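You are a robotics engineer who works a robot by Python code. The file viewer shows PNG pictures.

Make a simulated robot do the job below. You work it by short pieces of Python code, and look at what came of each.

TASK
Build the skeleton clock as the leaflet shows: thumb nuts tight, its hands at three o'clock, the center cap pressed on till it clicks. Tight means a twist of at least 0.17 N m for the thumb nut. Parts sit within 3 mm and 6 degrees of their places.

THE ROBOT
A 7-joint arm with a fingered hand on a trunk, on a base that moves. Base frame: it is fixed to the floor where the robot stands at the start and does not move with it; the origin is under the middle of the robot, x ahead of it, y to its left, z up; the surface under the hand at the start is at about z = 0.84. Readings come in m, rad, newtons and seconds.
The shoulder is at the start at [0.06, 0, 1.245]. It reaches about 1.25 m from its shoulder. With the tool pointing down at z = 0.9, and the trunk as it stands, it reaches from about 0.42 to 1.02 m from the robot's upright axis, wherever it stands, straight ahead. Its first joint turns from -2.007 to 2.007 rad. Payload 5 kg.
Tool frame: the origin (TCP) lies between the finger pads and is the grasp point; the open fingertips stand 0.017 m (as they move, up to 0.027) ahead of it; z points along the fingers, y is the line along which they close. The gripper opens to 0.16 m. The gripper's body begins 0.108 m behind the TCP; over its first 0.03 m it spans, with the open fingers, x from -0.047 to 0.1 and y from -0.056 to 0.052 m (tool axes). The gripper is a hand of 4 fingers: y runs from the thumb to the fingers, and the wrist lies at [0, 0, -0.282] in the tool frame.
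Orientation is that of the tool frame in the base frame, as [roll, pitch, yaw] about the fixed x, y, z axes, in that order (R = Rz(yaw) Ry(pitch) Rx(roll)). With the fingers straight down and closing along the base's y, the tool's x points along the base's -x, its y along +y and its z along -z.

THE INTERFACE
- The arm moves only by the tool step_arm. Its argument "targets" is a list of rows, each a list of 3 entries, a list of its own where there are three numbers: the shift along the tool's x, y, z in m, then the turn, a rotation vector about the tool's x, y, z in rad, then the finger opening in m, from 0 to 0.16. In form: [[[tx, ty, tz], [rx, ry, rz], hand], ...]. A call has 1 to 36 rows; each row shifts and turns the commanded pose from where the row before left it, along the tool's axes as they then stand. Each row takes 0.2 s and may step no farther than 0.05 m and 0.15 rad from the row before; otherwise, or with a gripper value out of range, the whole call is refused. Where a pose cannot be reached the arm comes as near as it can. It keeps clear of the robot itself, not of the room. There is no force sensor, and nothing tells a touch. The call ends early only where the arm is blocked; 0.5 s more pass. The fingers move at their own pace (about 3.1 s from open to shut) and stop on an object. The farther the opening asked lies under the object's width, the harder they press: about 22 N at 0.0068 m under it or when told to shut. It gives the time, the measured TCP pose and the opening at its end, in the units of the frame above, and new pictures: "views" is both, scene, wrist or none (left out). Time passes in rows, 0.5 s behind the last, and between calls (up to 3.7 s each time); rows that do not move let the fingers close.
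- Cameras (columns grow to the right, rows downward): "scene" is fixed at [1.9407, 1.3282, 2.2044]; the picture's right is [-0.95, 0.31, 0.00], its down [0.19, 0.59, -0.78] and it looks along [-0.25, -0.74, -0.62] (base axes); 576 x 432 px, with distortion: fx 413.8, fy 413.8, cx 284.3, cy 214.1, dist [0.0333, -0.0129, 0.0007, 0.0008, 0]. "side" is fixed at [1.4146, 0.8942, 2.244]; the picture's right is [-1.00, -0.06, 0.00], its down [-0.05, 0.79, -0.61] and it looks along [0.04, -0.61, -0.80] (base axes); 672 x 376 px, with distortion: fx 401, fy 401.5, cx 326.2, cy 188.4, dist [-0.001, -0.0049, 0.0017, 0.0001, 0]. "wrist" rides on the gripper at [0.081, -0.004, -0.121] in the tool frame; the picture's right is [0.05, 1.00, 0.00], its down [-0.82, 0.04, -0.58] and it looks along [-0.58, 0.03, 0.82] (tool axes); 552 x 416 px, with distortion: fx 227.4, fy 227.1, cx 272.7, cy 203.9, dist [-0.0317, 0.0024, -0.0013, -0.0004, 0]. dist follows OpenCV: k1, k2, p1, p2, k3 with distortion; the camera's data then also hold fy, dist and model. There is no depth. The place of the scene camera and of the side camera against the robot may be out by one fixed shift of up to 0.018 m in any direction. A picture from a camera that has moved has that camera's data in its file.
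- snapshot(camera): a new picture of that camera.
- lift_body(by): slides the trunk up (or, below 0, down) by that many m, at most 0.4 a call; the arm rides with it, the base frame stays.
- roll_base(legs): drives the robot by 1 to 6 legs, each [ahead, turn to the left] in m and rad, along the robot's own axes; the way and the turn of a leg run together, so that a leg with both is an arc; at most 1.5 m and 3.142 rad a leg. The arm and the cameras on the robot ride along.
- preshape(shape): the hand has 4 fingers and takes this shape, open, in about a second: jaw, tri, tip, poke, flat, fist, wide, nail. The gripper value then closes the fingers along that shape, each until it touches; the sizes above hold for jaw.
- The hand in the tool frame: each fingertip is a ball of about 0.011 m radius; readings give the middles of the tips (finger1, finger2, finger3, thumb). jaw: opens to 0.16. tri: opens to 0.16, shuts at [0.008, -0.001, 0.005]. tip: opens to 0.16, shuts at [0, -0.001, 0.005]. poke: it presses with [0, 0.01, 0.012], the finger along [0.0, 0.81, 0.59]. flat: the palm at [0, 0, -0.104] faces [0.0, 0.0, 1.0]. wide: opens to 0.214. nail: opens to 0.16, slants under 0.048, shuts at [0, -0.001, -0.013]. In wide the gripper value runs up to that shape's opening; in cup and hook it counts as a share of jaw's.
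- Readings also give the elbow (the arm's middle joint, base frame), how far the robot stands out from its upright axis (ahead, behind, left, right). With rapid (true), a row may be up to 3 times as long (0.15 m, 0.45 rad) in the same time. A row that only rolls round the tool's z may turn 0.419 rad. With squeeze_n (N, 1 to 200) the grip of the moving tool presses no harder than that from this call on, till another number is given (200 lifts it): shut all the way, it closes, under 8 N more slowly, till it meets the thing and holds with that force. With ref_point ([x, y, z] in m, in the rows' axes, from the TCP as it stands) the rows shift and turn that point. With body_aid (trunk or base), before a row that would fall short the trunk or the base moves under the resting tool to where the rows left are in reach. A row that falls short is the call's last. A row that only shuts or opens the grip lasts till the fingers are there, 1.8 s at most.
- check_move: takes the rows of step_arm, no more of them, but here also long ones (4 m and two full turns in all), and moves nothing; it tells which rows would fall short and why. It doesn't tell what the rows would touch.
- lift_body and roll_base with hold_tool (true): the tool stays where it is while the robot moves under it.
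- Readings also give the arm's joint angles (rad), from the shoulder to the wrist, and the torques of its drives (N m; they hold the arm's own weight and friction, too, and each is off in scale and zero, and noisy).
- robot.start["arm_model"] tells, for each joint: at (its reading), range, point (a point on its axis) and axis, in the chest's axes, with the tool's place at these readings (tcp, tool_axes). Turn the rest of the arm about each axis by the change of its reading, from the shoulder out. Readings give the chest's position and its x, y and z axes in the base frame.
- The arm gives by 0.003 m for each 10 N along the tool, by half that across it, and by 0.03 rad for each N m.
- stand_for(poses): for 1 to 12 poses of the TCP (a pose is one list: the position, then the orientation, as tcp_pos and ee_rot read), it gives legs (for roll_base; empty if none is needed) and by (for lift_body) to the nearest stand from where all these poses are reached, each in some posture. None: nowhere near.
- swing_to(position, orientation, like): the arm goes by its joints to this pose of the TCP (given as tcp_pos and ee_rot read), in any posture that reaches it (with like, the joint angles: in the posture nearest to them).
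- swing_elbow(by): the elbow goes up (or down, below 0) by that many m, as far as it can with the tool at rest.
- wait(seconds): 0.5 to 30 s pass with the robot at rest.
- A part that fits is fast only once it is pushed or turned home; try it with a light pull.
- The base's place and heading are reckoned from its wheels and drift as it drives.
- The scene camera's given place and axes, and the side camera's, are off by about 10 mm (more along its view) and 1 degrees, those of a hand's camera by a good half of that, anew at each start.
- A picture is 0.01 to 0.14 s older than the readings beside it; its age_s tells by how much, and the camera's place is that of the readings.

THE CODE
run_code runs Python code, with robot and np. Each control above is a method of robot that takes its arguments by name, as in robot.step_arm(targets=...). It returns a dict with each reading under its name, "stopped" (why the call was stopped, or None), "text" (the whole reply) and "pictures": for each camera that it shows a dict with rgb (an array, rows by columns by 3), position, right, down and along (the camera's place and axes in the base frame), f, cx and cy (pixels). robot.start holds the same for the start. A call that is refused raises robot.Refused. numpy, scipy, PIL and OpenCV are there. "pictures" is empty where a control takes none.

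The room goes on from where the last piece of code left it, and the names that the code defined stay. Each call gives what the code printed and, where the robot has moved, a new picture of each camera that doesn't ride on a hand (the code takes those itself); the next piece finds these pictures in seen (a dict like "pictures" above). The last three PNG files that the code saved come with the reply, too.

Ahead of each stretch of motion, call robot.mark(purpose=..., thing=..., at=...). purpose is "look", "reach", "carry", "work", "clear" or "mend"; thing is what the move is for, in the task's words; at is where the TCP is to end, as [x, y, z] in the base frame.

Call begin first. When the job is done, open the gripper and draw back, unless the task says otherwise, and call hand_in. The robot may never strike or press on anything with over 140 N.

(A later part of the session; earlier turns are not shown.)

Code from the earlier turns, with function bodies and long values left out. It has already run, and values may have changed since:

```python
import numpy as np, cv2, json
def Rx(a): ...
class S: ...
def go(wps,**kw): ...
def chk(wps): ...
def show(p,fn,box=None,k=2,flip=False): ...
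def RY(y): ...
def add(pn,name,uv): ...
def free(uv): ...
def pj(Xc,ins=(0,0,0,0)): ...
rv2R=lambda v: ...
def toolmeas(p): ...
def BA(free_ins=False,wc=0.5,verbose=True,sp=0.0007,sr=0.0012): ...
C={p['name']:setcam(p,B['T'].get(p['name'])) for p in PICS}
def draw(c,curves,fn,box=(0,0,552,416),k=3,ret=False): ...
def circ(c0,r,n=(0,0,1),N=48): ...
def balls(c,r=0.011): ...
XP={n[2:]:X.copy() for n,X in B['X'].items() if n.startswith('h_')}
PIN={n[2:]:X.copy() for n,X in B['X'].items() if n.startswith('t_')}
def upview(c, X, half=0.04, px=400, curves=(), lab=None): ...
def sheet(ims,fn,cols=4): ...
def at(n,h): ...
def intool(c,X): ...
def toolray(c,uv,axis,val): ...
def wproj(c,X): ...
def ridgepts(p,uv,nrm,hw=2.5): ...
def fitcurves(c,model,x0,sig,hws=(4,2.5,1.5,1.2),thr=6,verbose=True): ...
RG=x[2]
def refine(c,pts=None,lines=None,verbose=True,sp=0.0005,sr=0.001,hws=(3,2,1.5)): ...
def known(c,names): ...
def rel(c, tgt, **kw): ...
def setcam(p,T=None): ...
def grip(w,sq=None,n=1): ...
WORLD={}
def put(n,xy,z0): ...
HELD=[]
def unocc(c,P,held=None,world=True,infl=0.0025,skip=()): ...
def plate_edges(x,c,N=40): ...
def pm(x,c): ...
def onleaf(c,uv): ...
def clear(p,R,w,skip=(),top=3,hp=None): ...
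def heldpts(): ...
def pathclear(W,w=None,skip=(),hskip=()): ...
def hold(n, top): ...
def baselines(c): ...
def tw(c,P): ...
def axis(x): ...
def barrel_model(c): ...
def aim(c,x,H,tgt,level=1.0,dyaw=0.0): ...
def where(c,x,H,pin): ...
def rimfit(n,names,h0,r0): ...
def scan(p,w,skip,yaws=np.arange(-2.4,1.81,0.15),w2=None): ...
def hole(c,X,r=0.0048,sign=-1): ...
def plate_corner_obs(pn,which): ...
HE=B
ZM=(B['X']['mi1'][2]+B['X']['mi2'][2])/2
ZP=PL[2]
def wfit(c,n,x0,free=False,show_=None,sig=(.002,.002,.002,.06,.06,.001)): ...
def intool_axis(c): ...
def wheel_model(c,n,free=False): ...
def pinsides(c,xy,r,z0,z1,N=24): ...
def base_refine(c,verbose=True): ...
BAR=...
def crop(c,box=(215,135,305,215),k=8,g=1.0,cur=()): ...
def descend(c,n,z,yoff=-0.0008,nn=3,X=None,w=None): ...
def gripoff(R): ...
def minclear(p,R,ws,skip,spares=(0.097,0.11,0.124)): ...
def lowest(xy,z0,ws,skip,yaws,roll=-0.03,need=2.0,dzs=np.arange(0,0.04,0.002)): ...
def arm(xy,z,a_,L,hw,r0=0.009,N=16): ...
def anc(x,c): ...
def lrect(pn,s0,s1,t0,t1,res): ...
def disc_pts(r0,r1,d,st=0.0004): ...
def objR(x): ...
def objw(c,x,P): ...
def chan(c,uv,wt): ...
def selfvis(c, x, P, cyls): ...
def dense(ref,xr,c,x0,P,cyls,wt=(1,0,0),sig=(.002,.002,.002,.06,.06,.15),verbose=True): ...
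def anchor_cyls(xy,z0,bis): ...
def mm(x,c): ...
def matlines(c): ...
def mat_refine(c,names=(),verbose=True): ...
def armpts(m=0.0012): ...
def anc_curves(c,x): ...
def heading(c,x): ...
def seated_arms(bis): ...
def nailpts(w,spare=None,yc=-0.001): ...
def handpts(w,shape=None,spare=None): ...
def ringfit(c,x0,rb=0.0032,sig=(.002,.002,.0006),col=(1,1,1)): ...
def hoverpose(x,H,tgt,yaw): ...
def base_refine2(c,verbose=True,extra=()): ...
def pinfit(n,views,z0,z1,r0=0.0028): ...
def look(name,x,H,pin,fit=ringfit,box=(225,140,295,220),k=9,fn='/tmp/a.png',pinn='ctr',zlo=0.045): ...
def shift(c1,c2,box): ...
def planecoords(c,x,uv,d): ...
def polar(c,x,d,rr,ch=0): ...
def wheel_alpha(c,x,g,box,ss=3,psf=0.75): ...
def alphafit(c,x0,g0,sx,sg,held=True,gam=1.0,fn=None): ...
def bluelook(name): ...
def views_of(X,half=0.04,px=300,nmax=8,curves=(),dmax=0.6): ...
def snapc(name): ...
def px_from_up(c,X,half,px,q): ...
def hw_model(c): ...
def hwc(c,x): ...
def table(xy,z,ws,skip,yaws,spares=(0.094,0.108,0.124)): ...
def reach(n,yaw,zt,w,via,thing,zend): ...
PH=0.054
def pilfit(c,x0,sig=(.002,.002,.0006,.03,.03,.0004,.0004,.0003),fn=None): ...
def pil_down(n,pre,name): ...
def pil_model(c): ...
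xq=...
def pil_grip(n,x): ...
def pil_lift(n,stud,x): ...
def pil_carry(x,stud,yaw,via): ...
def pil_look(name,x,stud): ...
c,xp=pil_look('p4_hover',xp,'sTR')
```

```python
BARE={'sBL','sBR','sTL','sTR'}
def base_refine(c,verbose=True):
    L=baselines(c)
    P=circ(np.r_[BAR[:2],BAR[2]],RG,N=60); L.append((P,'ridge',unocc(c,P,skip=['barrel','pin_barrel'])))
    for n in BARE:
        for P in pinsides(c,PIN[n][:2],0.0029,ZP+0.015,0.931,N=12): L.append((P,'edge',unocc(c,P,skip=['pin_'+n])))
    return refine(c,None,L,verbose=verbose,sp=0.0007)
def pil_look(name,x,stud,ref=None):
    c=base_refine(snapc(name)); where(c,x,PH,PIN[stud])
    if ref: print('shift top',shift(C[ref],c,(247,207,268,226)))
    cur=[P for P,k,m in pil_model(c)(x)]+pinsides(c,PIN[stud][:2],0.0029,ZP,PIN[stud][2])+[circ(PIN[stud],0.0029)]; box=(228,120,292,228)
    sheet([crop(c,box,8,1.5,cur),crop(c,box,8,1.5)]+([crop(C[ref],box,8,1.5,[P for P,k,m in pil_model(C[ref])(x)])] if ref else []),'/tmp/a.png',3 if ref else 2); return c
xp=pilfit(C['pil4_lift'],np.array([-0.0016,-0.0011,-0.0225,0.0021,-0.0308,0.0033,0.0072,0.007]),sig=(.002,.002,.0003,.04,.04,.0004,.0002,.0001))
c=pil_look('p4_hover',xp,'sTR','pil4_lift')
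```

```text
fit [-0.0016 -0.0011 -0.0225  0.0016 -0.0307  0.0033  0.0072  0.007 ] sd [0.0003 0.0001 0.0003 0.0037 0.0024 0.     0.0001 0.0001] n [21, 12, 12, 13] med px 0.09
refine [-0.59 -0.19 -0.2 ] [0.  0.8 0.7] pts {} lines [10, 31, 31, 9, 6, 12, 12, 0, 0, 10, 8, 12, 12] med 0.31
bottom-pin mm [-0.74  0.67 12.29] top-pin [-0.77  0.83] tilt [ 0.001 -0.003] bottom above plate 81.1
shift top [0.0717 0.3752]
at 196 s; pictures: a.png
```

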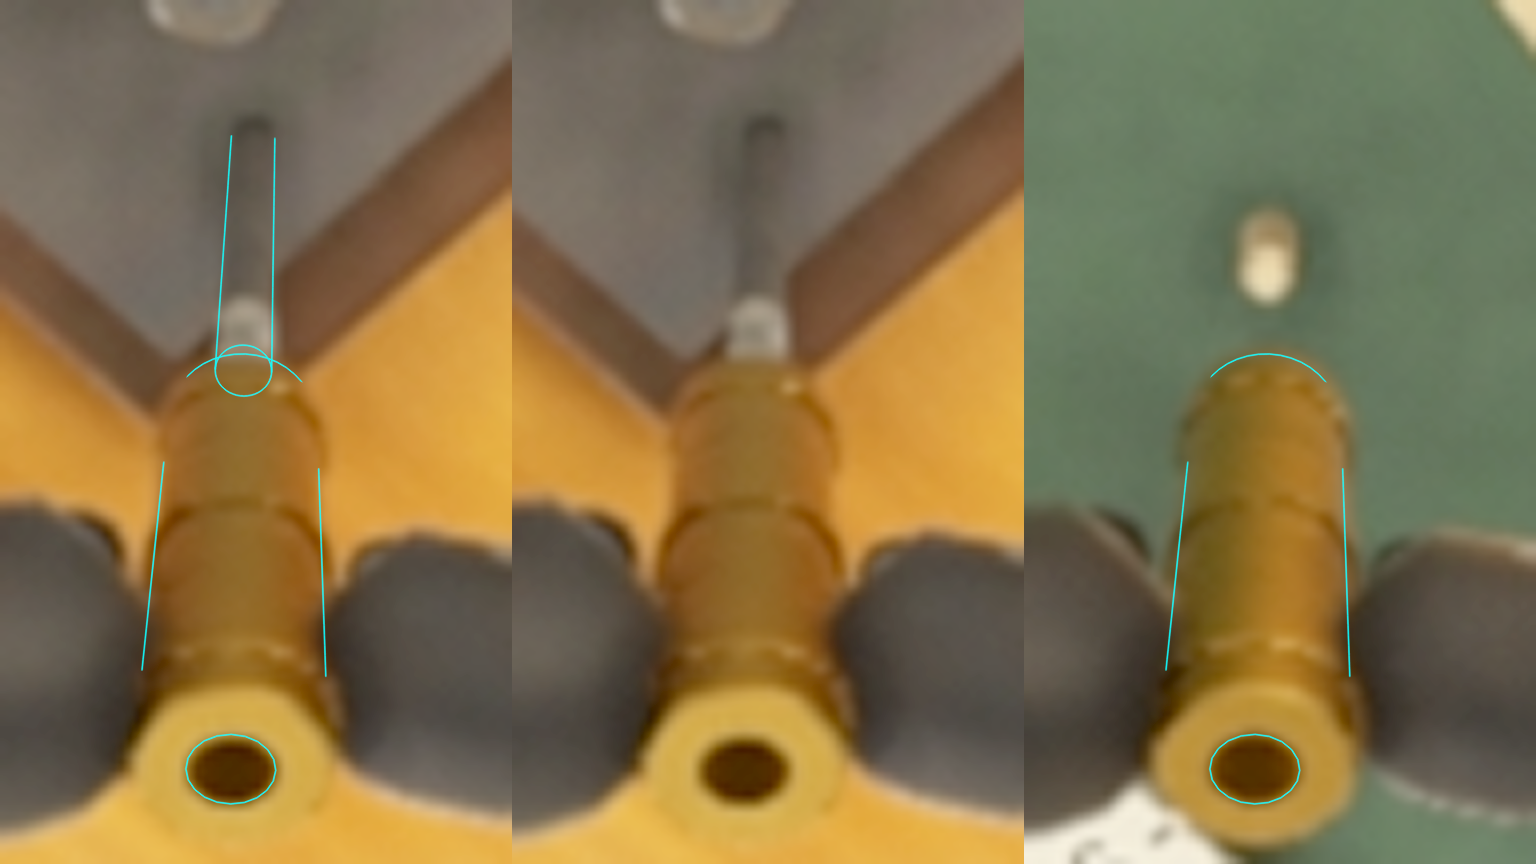

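```python
xp[0]-=0.0002
r=go([dict(p=S.p+[0.0006,-0.0003,-0.0093],n=3)])
c=pil_look('p4_low',xp,'sTR','pil4_lift')
```

```text
t 196.8 tcp [0.9168, -0.206, 0.9697] err mm [-0.4  2.6 -1. ] rot [-0.003 -0.001 -0.002] w 0.0101 stop None
refine [-0.67 -1.05 -0.54] [-0.1  0.6 -0.2] pts {} lines [10, 31, 30, 9, 5, 12, 12, 0, 0, 6, 8, 10, 12] med 0.3
bottom-pin mm [-0.43  0.71  3.35] top-pin [-0.48  0.91] tilt [ 0.001 -0.004] bottom above plate 72.2
shift top [0.1315 0.32  ]
at 197 s; pictures: scene, side, a.png
```

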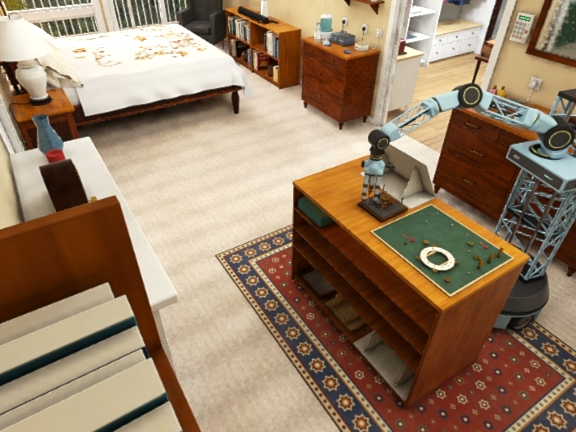

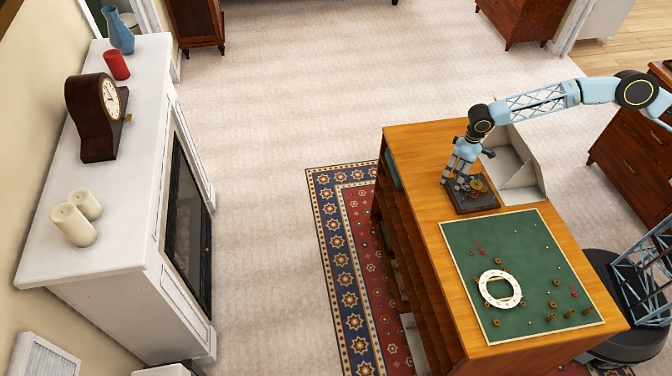

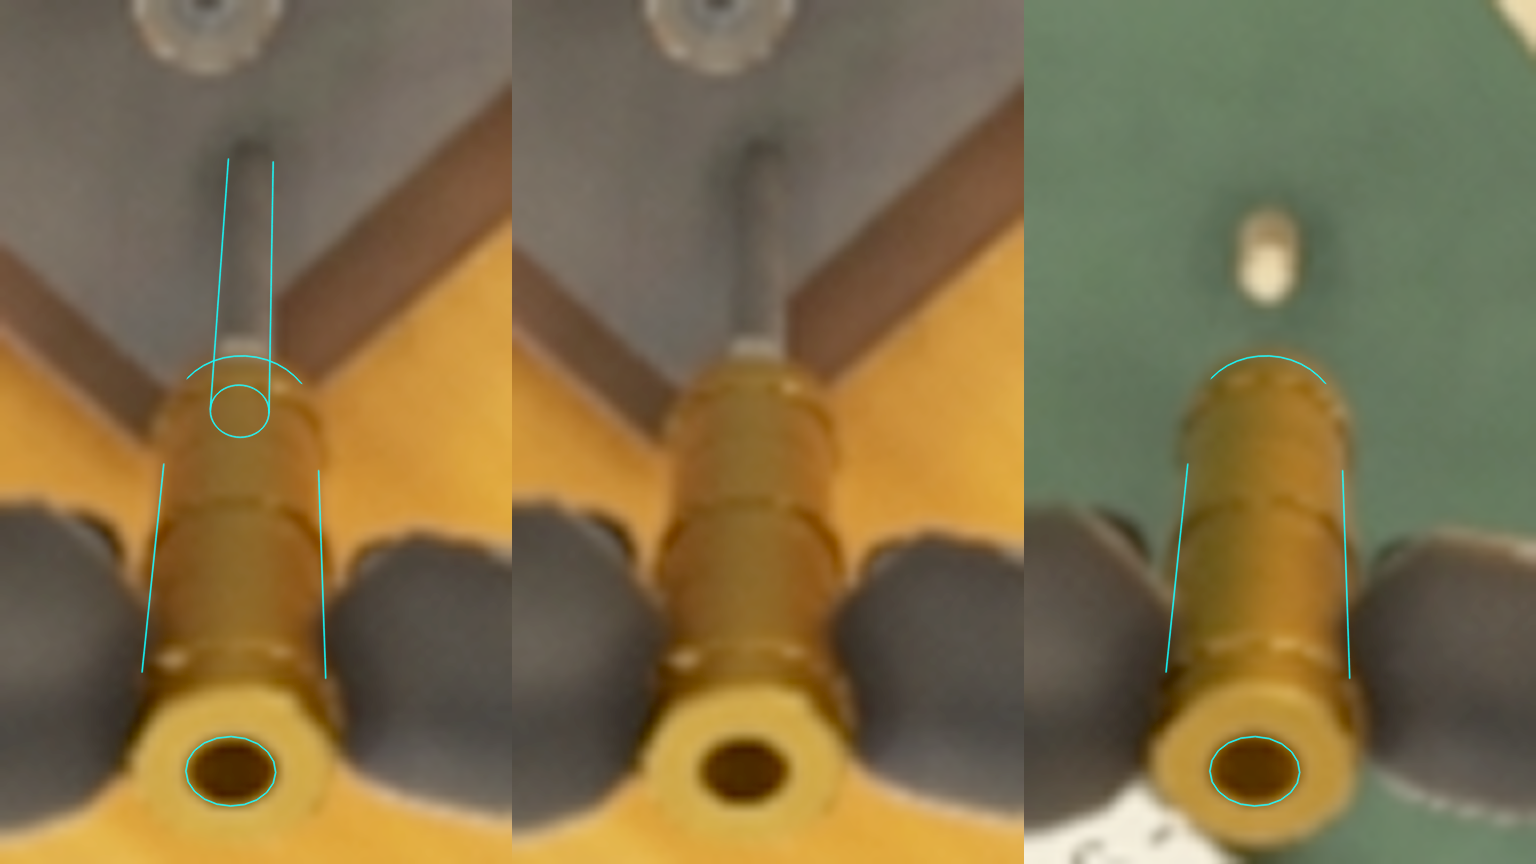

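```python
r=go([dict(p=S.p+[0.0005,-0.0003,-0.002]),dict(p=S.p+[0.0005,-0.0003,-0.010],n=4)]); print(r['fingertips'])
c=pil_look('p4_in',xp,'sTR','p4_low')
```

```text
t 198.2 tcp [0.9163, -0.2069, 0.9581] err mm [-1.4  2.  -2.6] rot [-0.003 -0.001 -0.002] w 0.0101 stop None
[[0.0303, 0.0947, 0.0052], [-0.0001, 0.0137, -0.0122], [-0.0306, 0.0983, 0.0024], [-0.0002, -0.0198, -0.0147]]
refine [-0.2  -0.2   0.38] [0.2 0.3 0.5] pts {} lines [10, 31, 29, 8, 4, 12, 12, 0, 0, 6, 0, 11, 11] med 0.22
bottom-pin mm [-0.44 -0.33 -6.75] top-pin [-0.51 -0.12] tilt [ 0.001 -0.004] bottom above plate 62.1
shift top [ 0.0315 -0.0371]
at 198 s; pictures: scene, side, a.png
```

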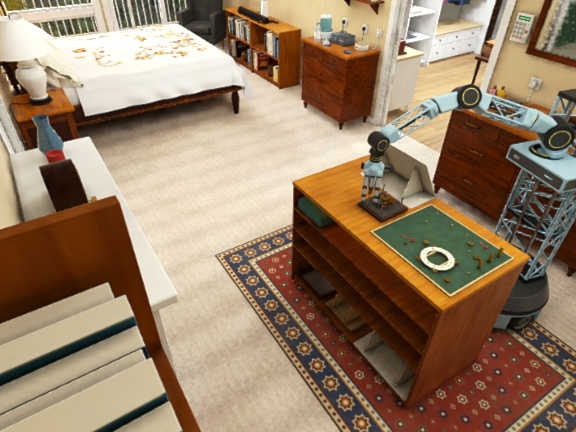

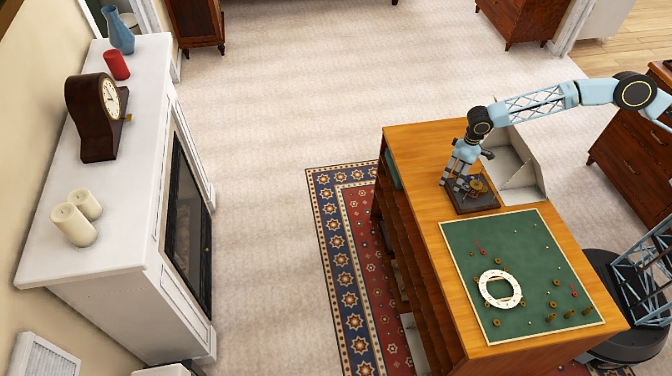

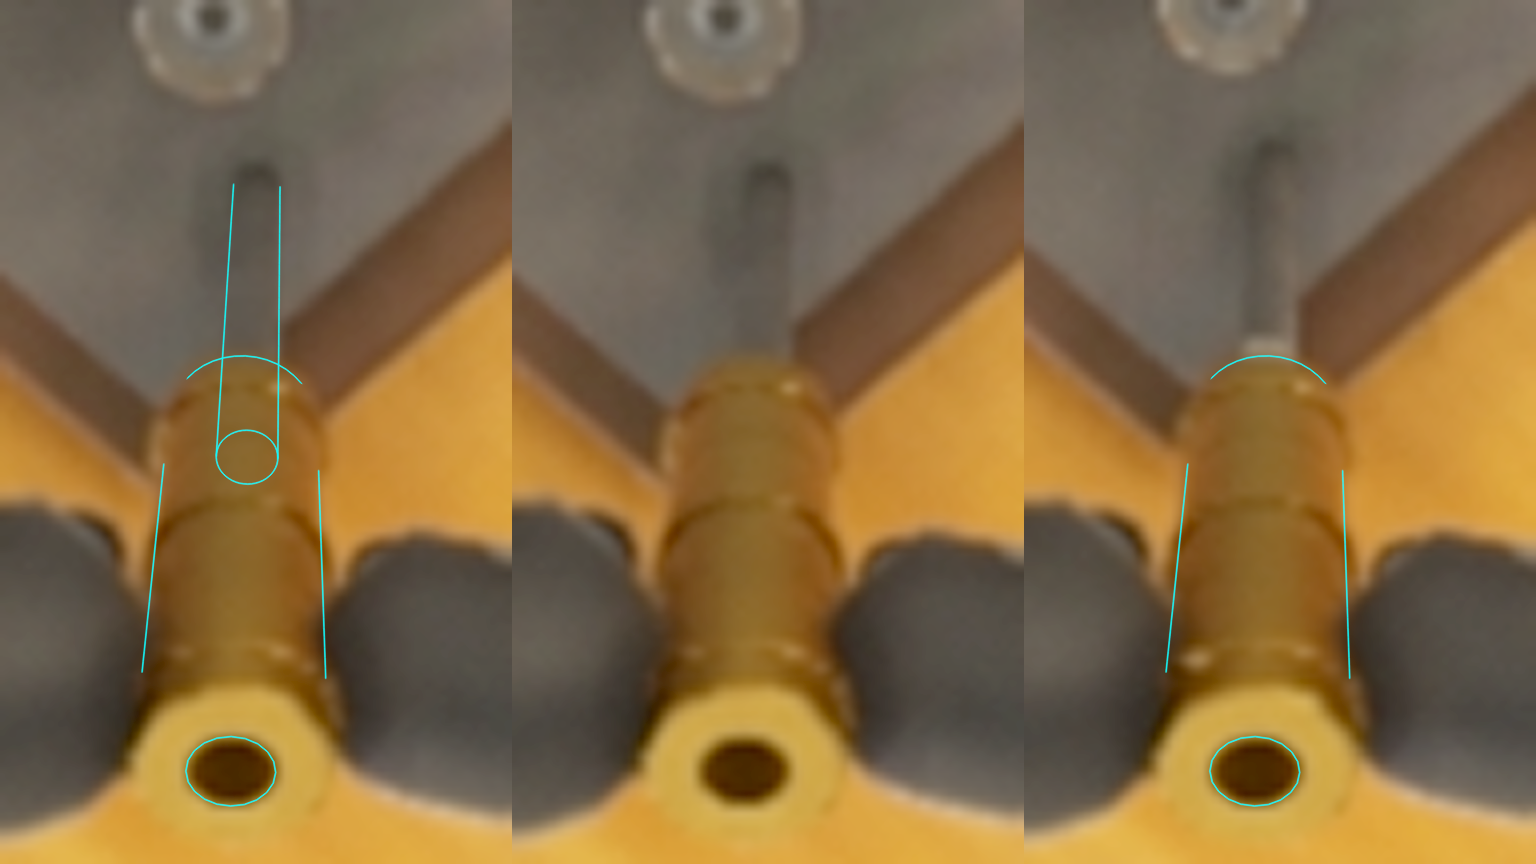

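```python
def pil_seat(n,x,stud,cin,dxy):
    b=tw(cin,x[:3]+axis(x)*PH); dz=b[2]-ZP-0.0015
    W=[dict(p=S.p+[dxy[0],dxy[1],-0.012]),dict(p=S.p+[dxy[0],dxy[1],-dz+0.008],n=3),dict(p=S.p+[dxy[0],dxy[1],-dz],n=2)]
    assert pathclear(W,skip=['pin_'+stud])>3
    r=go(W); BARE.discard(stud); c=pil_look(n+'_seat',x,stud,cin['name'])
    s=shift(cin,c,(243,207,252,226)); print('side shift',s); return c
def pil_release(n,stud,rise=0.065):
    HELD[:]=[]; WORLD['pil_'+stud]=[(*PIN[stud][:2],0.0083,ZP,ZP+PH)]
    robot.mark(purpose='clear',thing='pillar',at=[float(PIN[stud][0]),float(PIN[stud][1]),0.965])
    grip(0.027); go([dict(p=S.p+[0,0,rise],step=0.033)])
    c=base_refine(snapc(n+'_up')); X=np.r_[PIN[stud][:2],ZP+PH]
    cur=[circ(X,0.0075),circ(np.r_[X[:2],ZP],0.0075)]; u=wproj(c,X)[0]; box=(u[0]-35,u[1]-45,u[0]+35,u[1]+30)
    sheet([crop(c,box,8,1.5,cur),crop(c,box,8,1.5)],'/tmp/b.png',2); return c
c=pil_seat('p4',xp,'sTR',C['p4_in'],(0.0004,0.0003))
```

```text
[ 0.918 -0.209  0.949] (38.1, 'pin_sTL', 'f10') (22.2, 'anchor', 'held')
[ 0.918 -0.209  0.908] (19.1, 'anchor', 'th0') (20.6, 'anchor', 'held')
[ 0.918 -0.209  0.9  ] (16.8, 'anchor', 'th0') (20.5, 'anchor', 'held')
t 199.8 tcp [0.9157, -0.2075, 0.8976] err mm [-2.4  1.1 -2.5] rot [-0.003 -0.001 -0.002] w 0.0101 stop None
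refine [0.26 0.03 0.44] [0.3 0.4 1.2] pts {} lines [8, 28, 12, 6, 0, 12, 12, 0, 0, 8, 8] med 0.32
bottom-pin mm [ -0.34   0.01 -67.06] top-pin [-0.4   0.19] tilt [ 0.001 -0.003] bottom above plate 1.8
shift top [0.0796 0.2288]
side shift [-0.3835  1.1503]
at 200 s; pictures: scene, side, a.png
```

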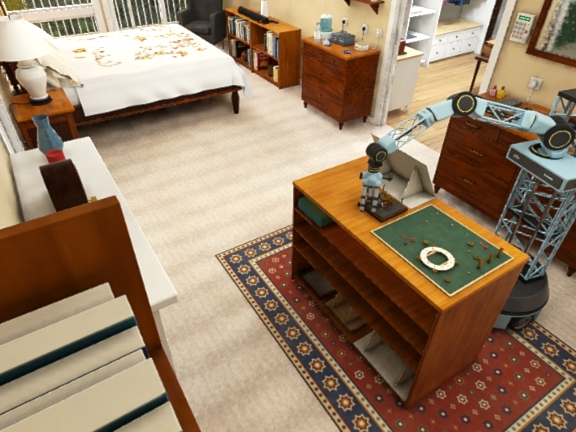

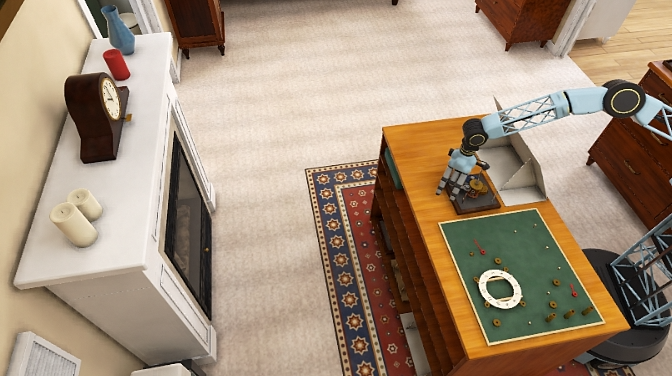

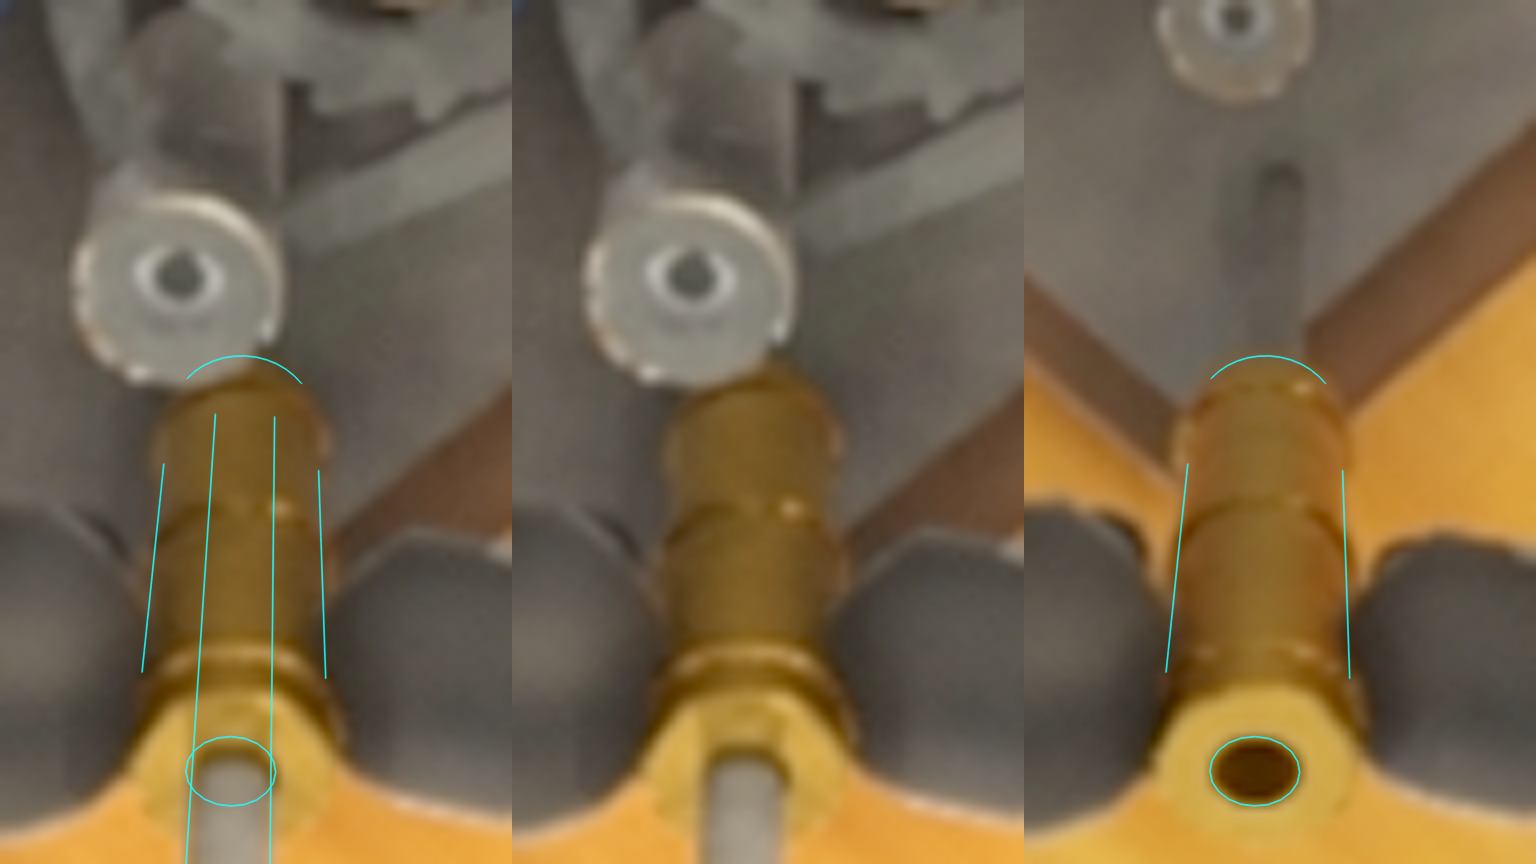

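```python
c=pil_release('p4','sTR')
r=reach('pil3',-0.6,ZM+0.054+0.016,0.029,[dict(p=S.p+[-0.012,0.035,0.008],w=0.029),dict(p=[0.82,0.02,0.972],R=RY(-0.58)@Rx(-0.02))],'pillar',ZM+0.033)
```

```text
t 201.6 tcp [0.9156, -0.2074, 0.898] err mm [-2.5  1.2 -2.1] rot [-0.003 -0.001 -0.002] w 0.0265 stop None
tips [-0.0005, 0.0244, -0.0112] [-0.0003, -0.0271, -0.0138]
t 202.5 tcp [0.917, -0.2045, 0.9629] err mm [-1.1  4.1 -2.2] rot [-0.004 -0.002 -0.002] w 0.0265 stop None
refine [-0.62 -0.64  0.44] [-0.   0.6  0.6] pts {} lines [10, 29, 28, 8, 5, 12, 12, 0, 0, 12, 12] med 0.25
[ 0.906 -0.174  0.973] (34.8, 'pin_sTR', 'tnail') 
[0.82  0.02  0.972] (31.0, 'pin_ctr', 'th0') 
[0.668 0.355 0.939] (37.1, 'pil3', 'fnail') 
[0.663 0.366 0.93 ] (29.2, 'pil3', 'fnail') 
[0.663 0.366 0.923] (22.7, 'pil3', 'fnail') 
every row is in reach
fingertips at the last pose, as now bent (base frame): [[0.709, 0.488, 0.939], [0.677, 0.388, 0.933], [0.758, 0.453, 0.939], [0.648, 0.345, 0.935]]
t 206.4 tcp [0.6619, 0.3674, 0.9206] err mm [-1.2  1.1 -2.1] rot [-0.001  0.005  0.001] w 0.0272 stop None
at 206 s; pictures: scene, side, b.png
```

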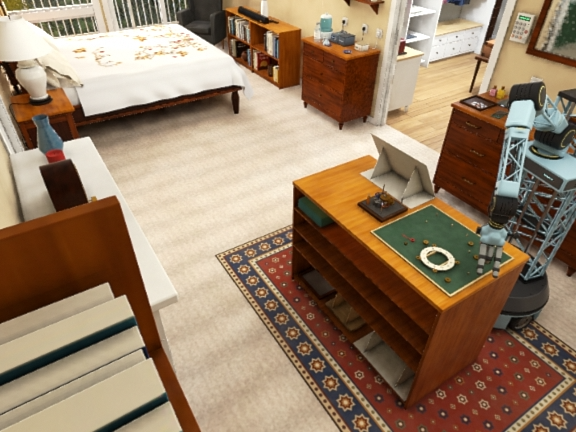

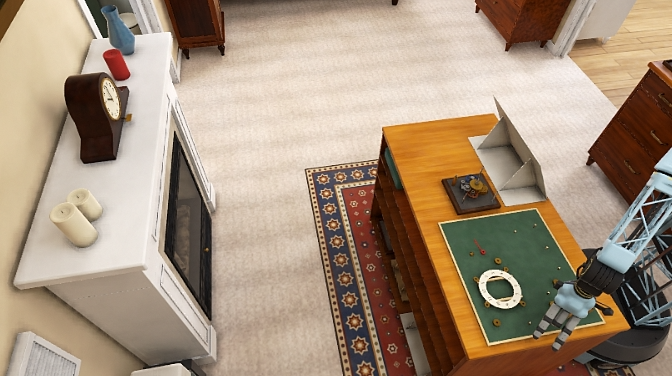

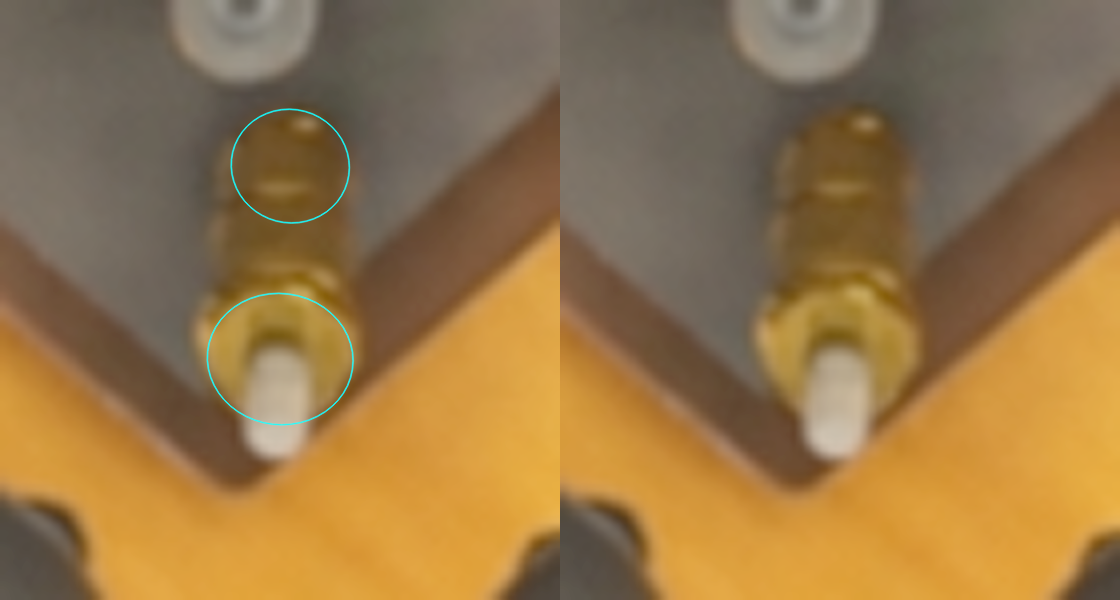

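```python
c=mat_refine(snapc('p3_pre'))
def pil_down(n,pre,name,bias=(0,0)):
    c=C[pre]; x=pilfit(c,np.r_[intool(c,XP[n]),intool_axis(c),0.0032,0.0075,0.0071],sig=(.003,.003,.0003,.003,.003,.0004,.0004,.0002))
    X=tw(c,x[:3]); print('moved',(X-XP[n])*1e3); assert np.linalg.norm(X-XP[n])<0.004; XP[n]=X
    tg=X-c['T'][1]@[0,-0.0013,-0.022]; a=rel(c,tg); a['p']=a['p']+[bias[0],bias[1],-0.0003]
    r=go([dict(p=a['p']+[0,0,0.022]),dict(p=a['p']+[0,0,0.008]),dict(a,n=1)])
    c=mat_refine(snapc(name)); p0=intool(c,X); print('pred',p0)
    return pilfit(c,np.r_[p0,intool_axis(c),0.0032,0.0072,0.0070],sig=(.002,.002,.0003,.003,.003,.0004,.0004,.0002),fn='/tmp/a.png')
xp=pil_down('pil3','p3_pre','p3_down',(0.0006,0.0003))
```

```text
refine [ 0.63 -0.12 -0.06] [-1.  -0.2  0. ] pts {} lines [21, 6, 2, 3] med 0.15
fit [-0.0003 -0.      0.0176 -0.0026 -0.0162  0.0032  0.0074  0.0071] sd [0.0002 0.0001 0.0003 0.0026 0.0023 0.0001 0.0001 0.0001] n [21, 20, 20, 13] med px 0.12
moved [-0.0669  0.2208  0.0069]
t 208.3 tcp [0.6648, 0.3705, 0.8805] err mm [-0.1  2.5 -2.3] rot [-0.001  0.005  0.001] w 0.0272 stop None
refine [ 0.09 -0.76  0.07] [-0.1  0.   0.3] pts {} lines [16, 0, 0, 0] med 0.09
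pred [-0.0001 -0.0027 -0.0226]
fit [-0.0004 -0.0024 -0.0225 -0.0043 -0.0139  0.0032  0.0072  0.007 ] sd [0.0002 0.0001 0.0003 0.0034 0.0023 0.     0.0001 0.0002] n [21, 17, 20, 13] med px 0.1
at 208 s; pictures: scene, side, a.png
```

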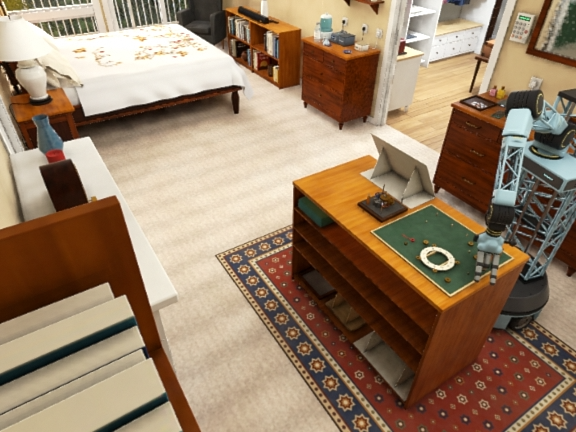

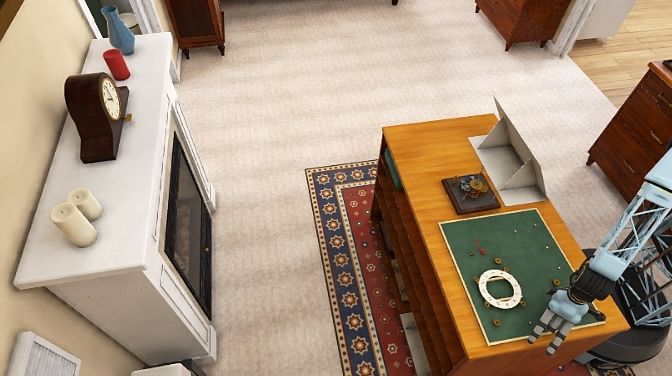

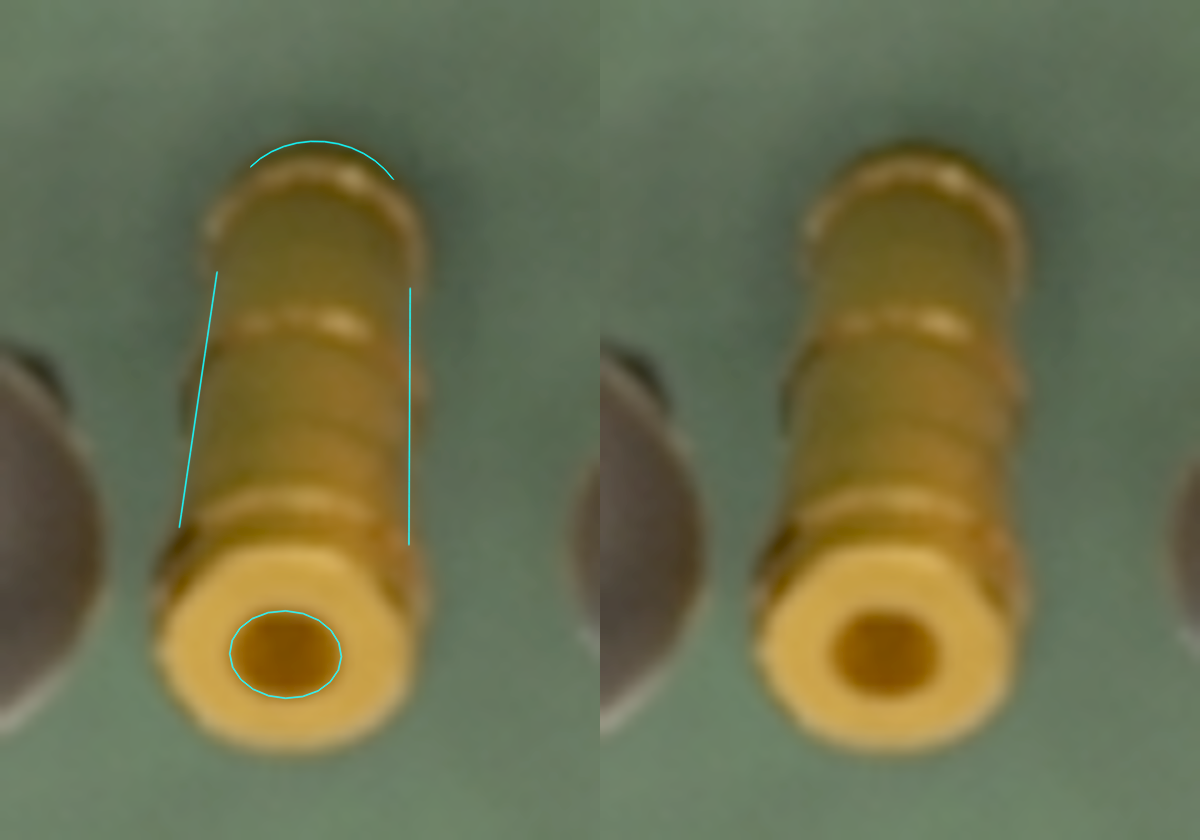

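```python
xp=pil_grip('pil3',xp); xp=pil_lift('pil3','sBL',xp)
```

```text
t 210.8 tcp [0.6631, 0.3688, 0.8803] err mm [-1.8  0.8 -2.5] rot [0.001 0.004 0.001] w 0.0106 stop None
tips [0.0009, 0.0139, -0.0121] [-0.0001, -0.0205, -0.014]
fit [-0.001  -0.0018 -0.0225  0.0016 -0.0131  0.0033  0.0069  0.007 ] sd [0.0002 0.0001 0.0003 0.0041 0.0024 0.     0.0001 0.0001] n [21, 10, 17, 13] med px 0.12
t 212.2 tcp [0.6657, 0.3708, 0.927] err mm [ 0.8  2.8 -0.8] rot [0.001 0.003 0.   ] w 0.0106 stop None
fit [-0.001  -0.0015 -0.0225 -0.0024 -0.0454  0.0033  0.0072  0.007 ] sd [0.0004 0.0001 0.0005 0.0046 0.0023 0.     0.0001 0.0001] n [21, 12, 15, 13] med px 0.1
at 212 s; pictures: scene, side, a.png
```

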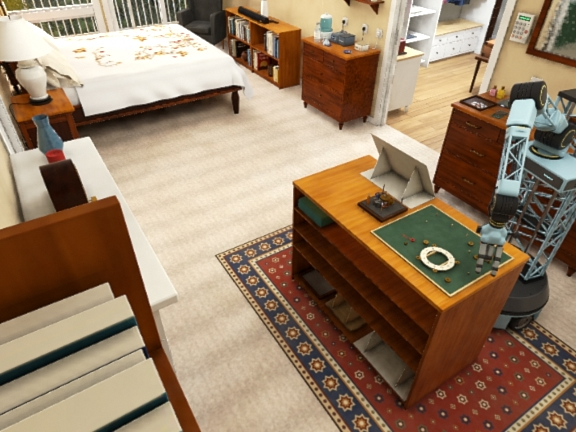

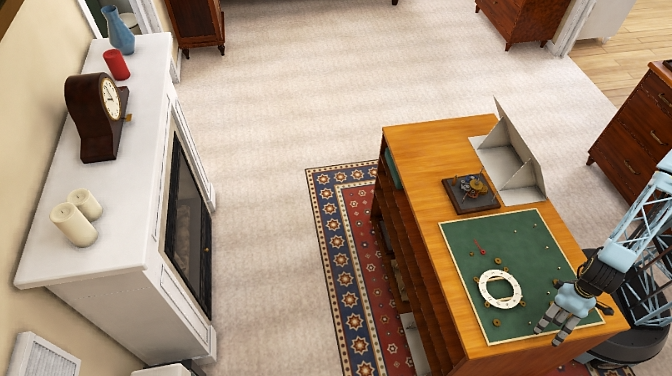

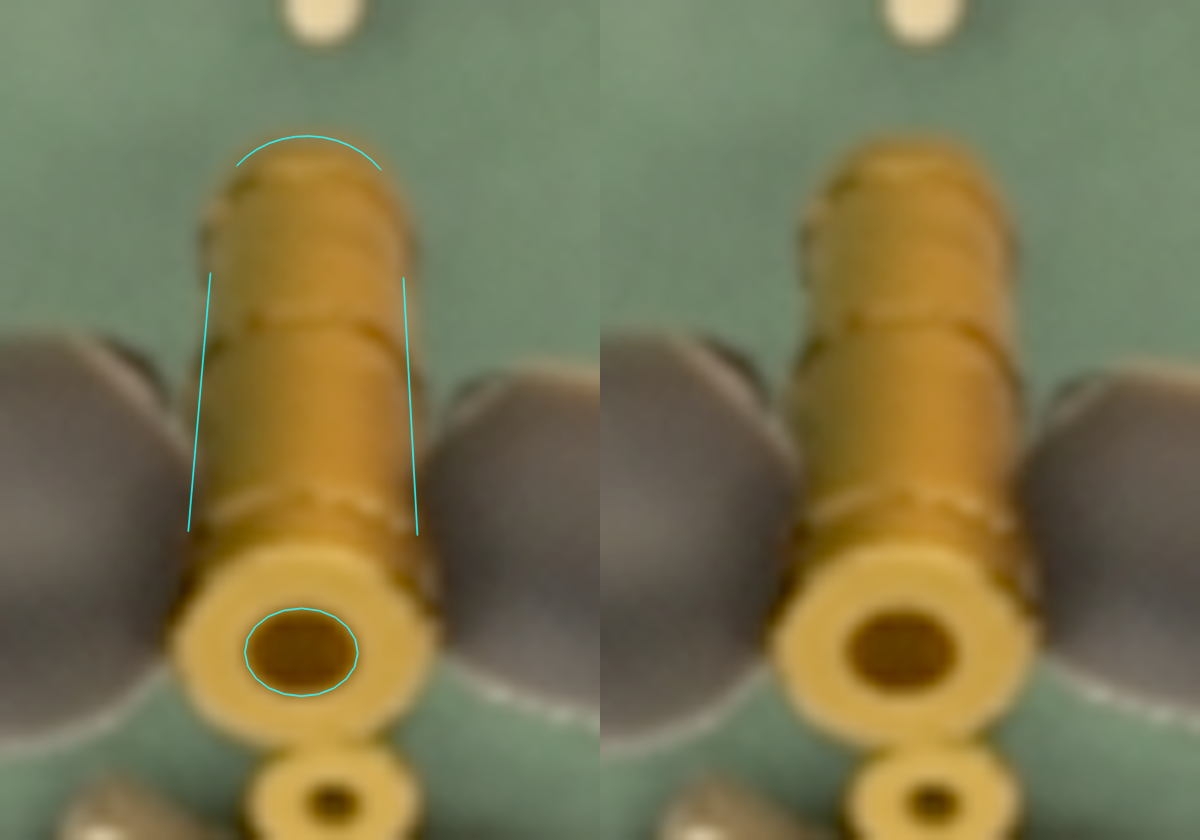

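```python
r=pil_carry(xp,'sBL',-0.75,[dict(p=S.p+[0.008,-0.035,0.022]),dict(p=[0.73,0.08,0.995],R=RY(-0.7)@Rx(-0.035),step=0.04)])
```

```text
[0.673 0.333 0.95 ] (55.1, 'pil2', 'th0') (40.6, 'peg_pil3', 'held')
[0.73  0.08  0.995] (79.8, 'dial', 'f30') (62.7, 'nut2', 'held')
[ 0.764 -0.118  0.998] (31.5, 'leaflet', 'body') (32.8, 'pin_sBL', 'held')
[ 0.765 -0.126  0.989] (28.6, 'leaflet', 'body') (24.0, 'pin_sBL', 'held')
[ 0.765 -0.126  0.98 ] (27.9, 'leaflet', 'body') (15.2, 'pin_sBL', 'held')
every row is in reach
fingertips at the last pose, as now bent (base frame): [[0.81, -0.032, 0.98], [0.774, -0.115, 0.991], [0.853, -0.074, 0.979], [0.751, -0.14, 0.992]]
t 215.8 tcp [0.7653, -0.1265, 0.979] err mm [ 0.4 -0.3 -1.1] rot [-0.     0.001 -0.002] w 0.0105 stop None
at 216 s; pictures: scene, side
```

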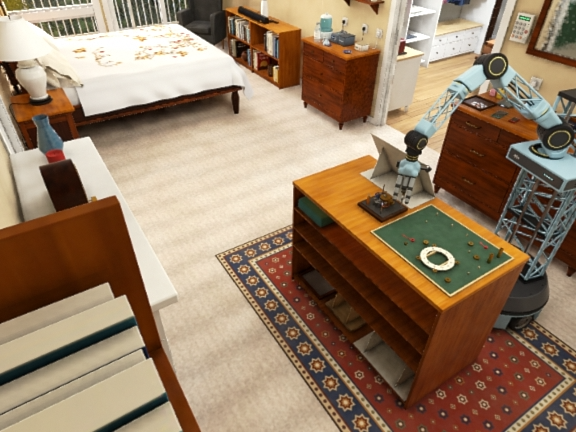

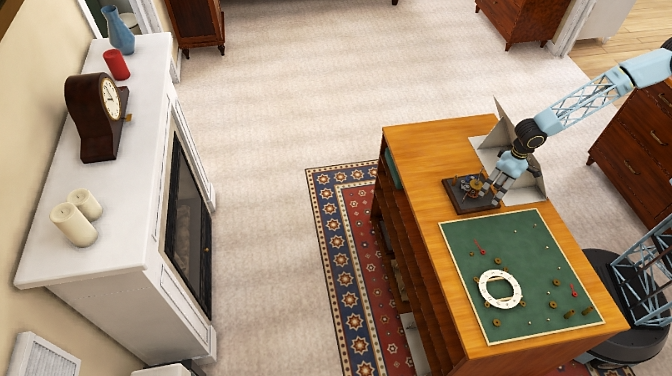

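```python
c=pil_look('p3_hover',xp,'sBL','pil3_lift'); show(c,'/tmp/b.png',k=2)
xq=pilfit(c,xp,sig=(.001,.001,.0003,.02,.02,.0003,.0002,.0001)); where(c,xq,PH,PIN['sBL'])
```

```text
refine [-0.13  0.58 -0.53] [-0.2  0.6  0.2] pts {} lines [40, 8, 7, 23, 1, 0, 0, 10, 10, 3, 1] med 0.38
bottom-pin mm [-0.02  0.07 13.1 ] top-pin [0.04 0.12] tilt [-0.001 -0.001] bottom above plate 81.9
shift top [0.0332 0.1853]
fit [-0.0011 -0.0014 -0.0225  0.0026 -0.0398  0.0032  0.0064  0.007 ] sd [0.0002 0.0001 0.0003 0.0037 0.0025 0.     0.0001 0.0001] n [21, 8, 15, 13] med px 0.1
bottom-pin mm [ 0.17  0.43 13.1 ] top-pin [0.22 0.07] tilt [-0.001  0.007] bottom above plate 81.9
at 216 s; pictures: a.png, b.png
```

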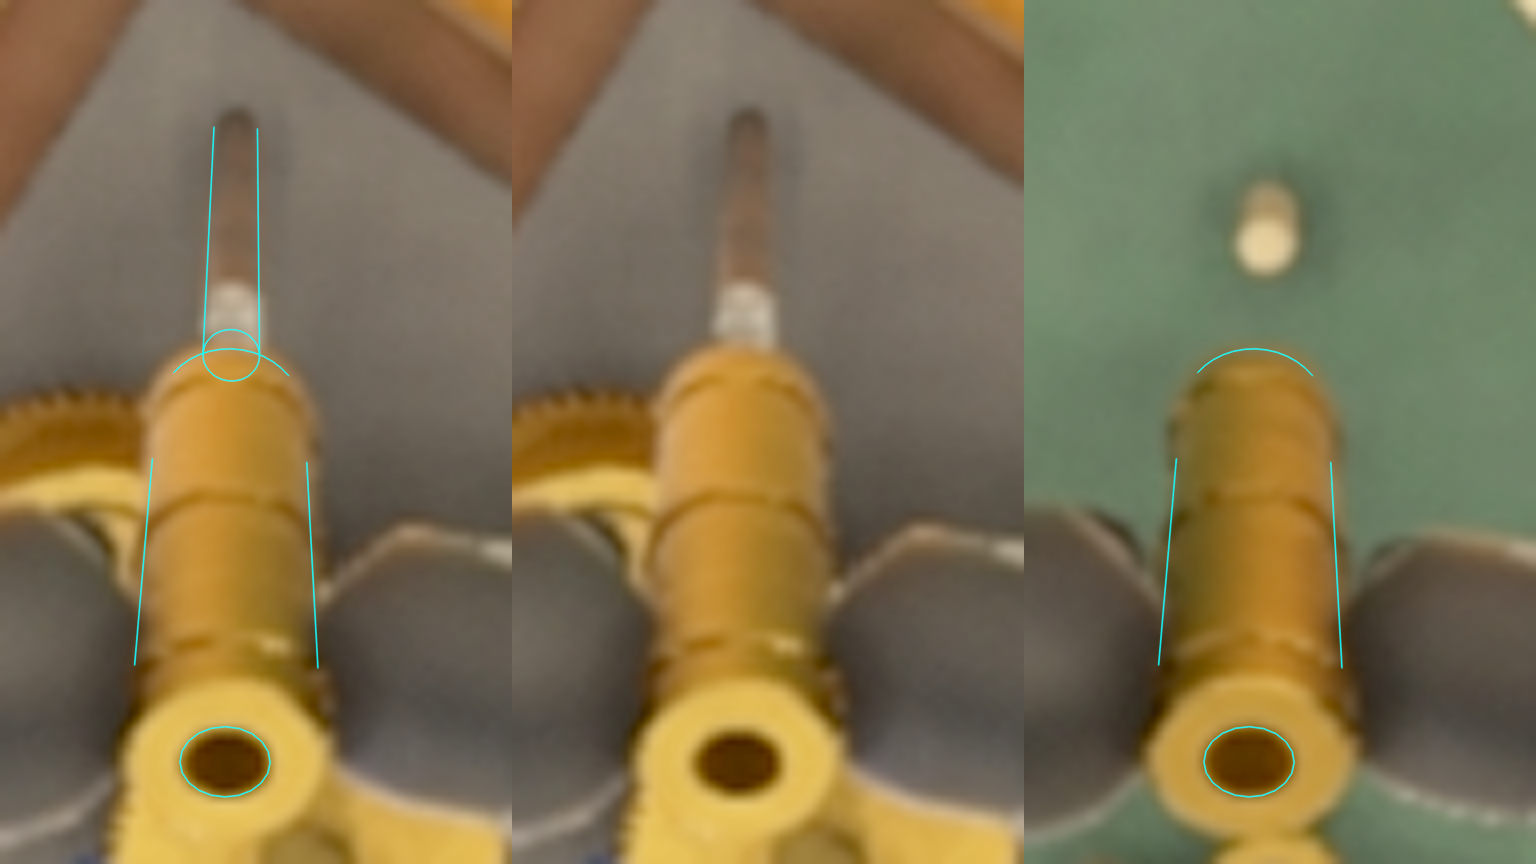

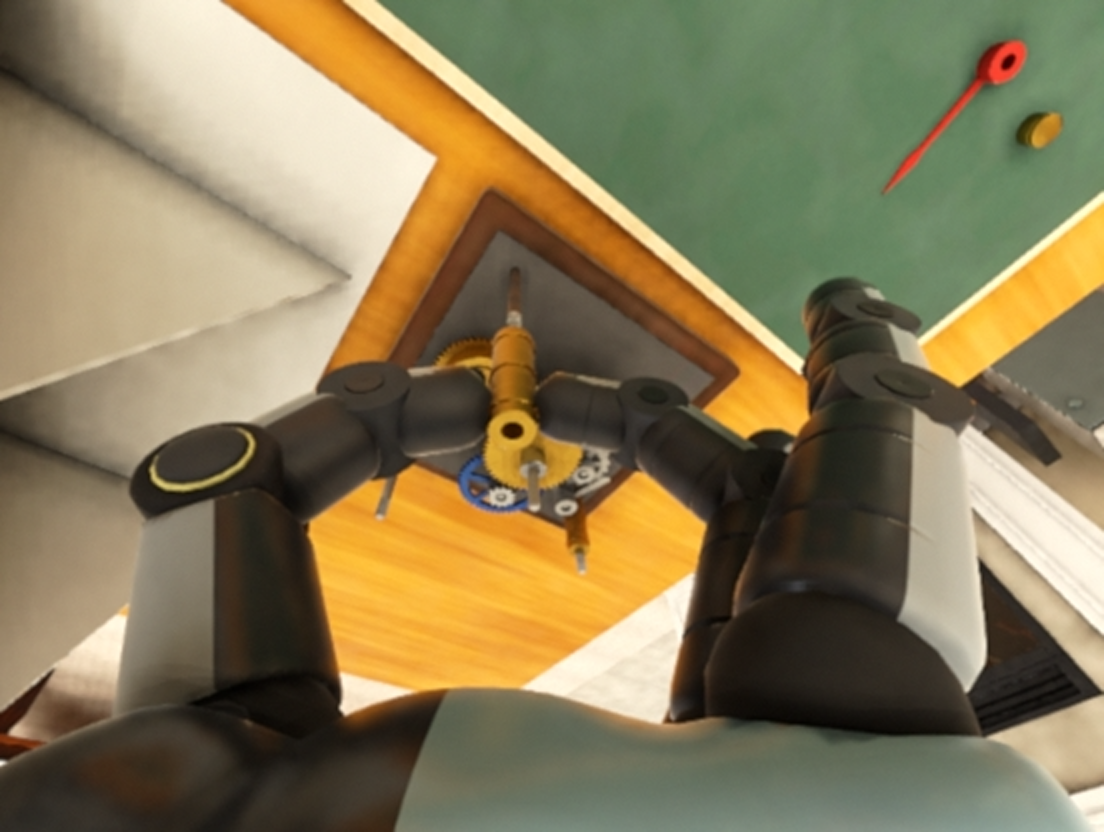

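```python
def pil_insert(n,x,stud,c,ref):
    b=tw(c,x[:3]+axis(x)*PH)-PIN[stud]
    go([dict(p=S.p+[-0.75*b[0],-0.75*b[1],0.003-b[2]],n=3)])
    c=pil_look(n+'_low',x,stud,ref); b=tw(c,x[:3]+axis(x)*PH)-PIN[stud]
    if np.hypot(*b[:2])>1.8e-3 or b[2]<0.0012: print('not in line'); return c,None
    d=-0.7*b[:2]
    go([dict(p=S.p+[d[0],d[1],-min(0.002,b[2]-0.001)]),dict(p=S.p+[d[0],d[1],-b[2]-0.0065],n=4)])
    c=pil_look(n+'_in',x,stud,n+'_low'); return c,tw(c,x[:3]+axis(x)*PH)-PIN[stud]
c,b=pil_insert('p3',xp,'sBL',C['p3_hover'],'p3_hover')
```

```text
t 216.8 tcp [0.7651, -0.1254, 0.9674] err mm [ 0.2  0.9 -2.6] rot [-0.001 -0.    -0.002] w 0.0105 stop None
refine [-0.22 -0.15  0.07] [-0.2  0.3  0.8] pts {} lines [40, 8, 9, 21, 0, 0, 0, 5, 7, 6, 3] med 0.46
bottom-pin mm [-0.04  0.03  2.66] top-pin [-0.02  0.07] tilt [-0.    -0.001] bottom above plate 71.5
shift top [0.0486 0.0321]
t 218.2 tcp [0.7646, -0.1247, 0.9594] err mm [-0.4  1.6 -1.4] rot [-0.001 -0.    -0.002] w 0.0101 stop None
refine [-0.34 -0.39 -0.38] [0.1 0.3 1.4] pts {} lines [40, 7, 9, 19, 0, 0, 0, 4, 4, 8, 5] med 0.45
bottom-pin mm [-0.83  0.35 -6.48] top-pin [-0.78  0.46] tilt [-0.001 -0.002] bottom above plate 62.4
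shift top [-0.4263 -0.518 ]
at 218 s; pictures: scene, side, a.png
```

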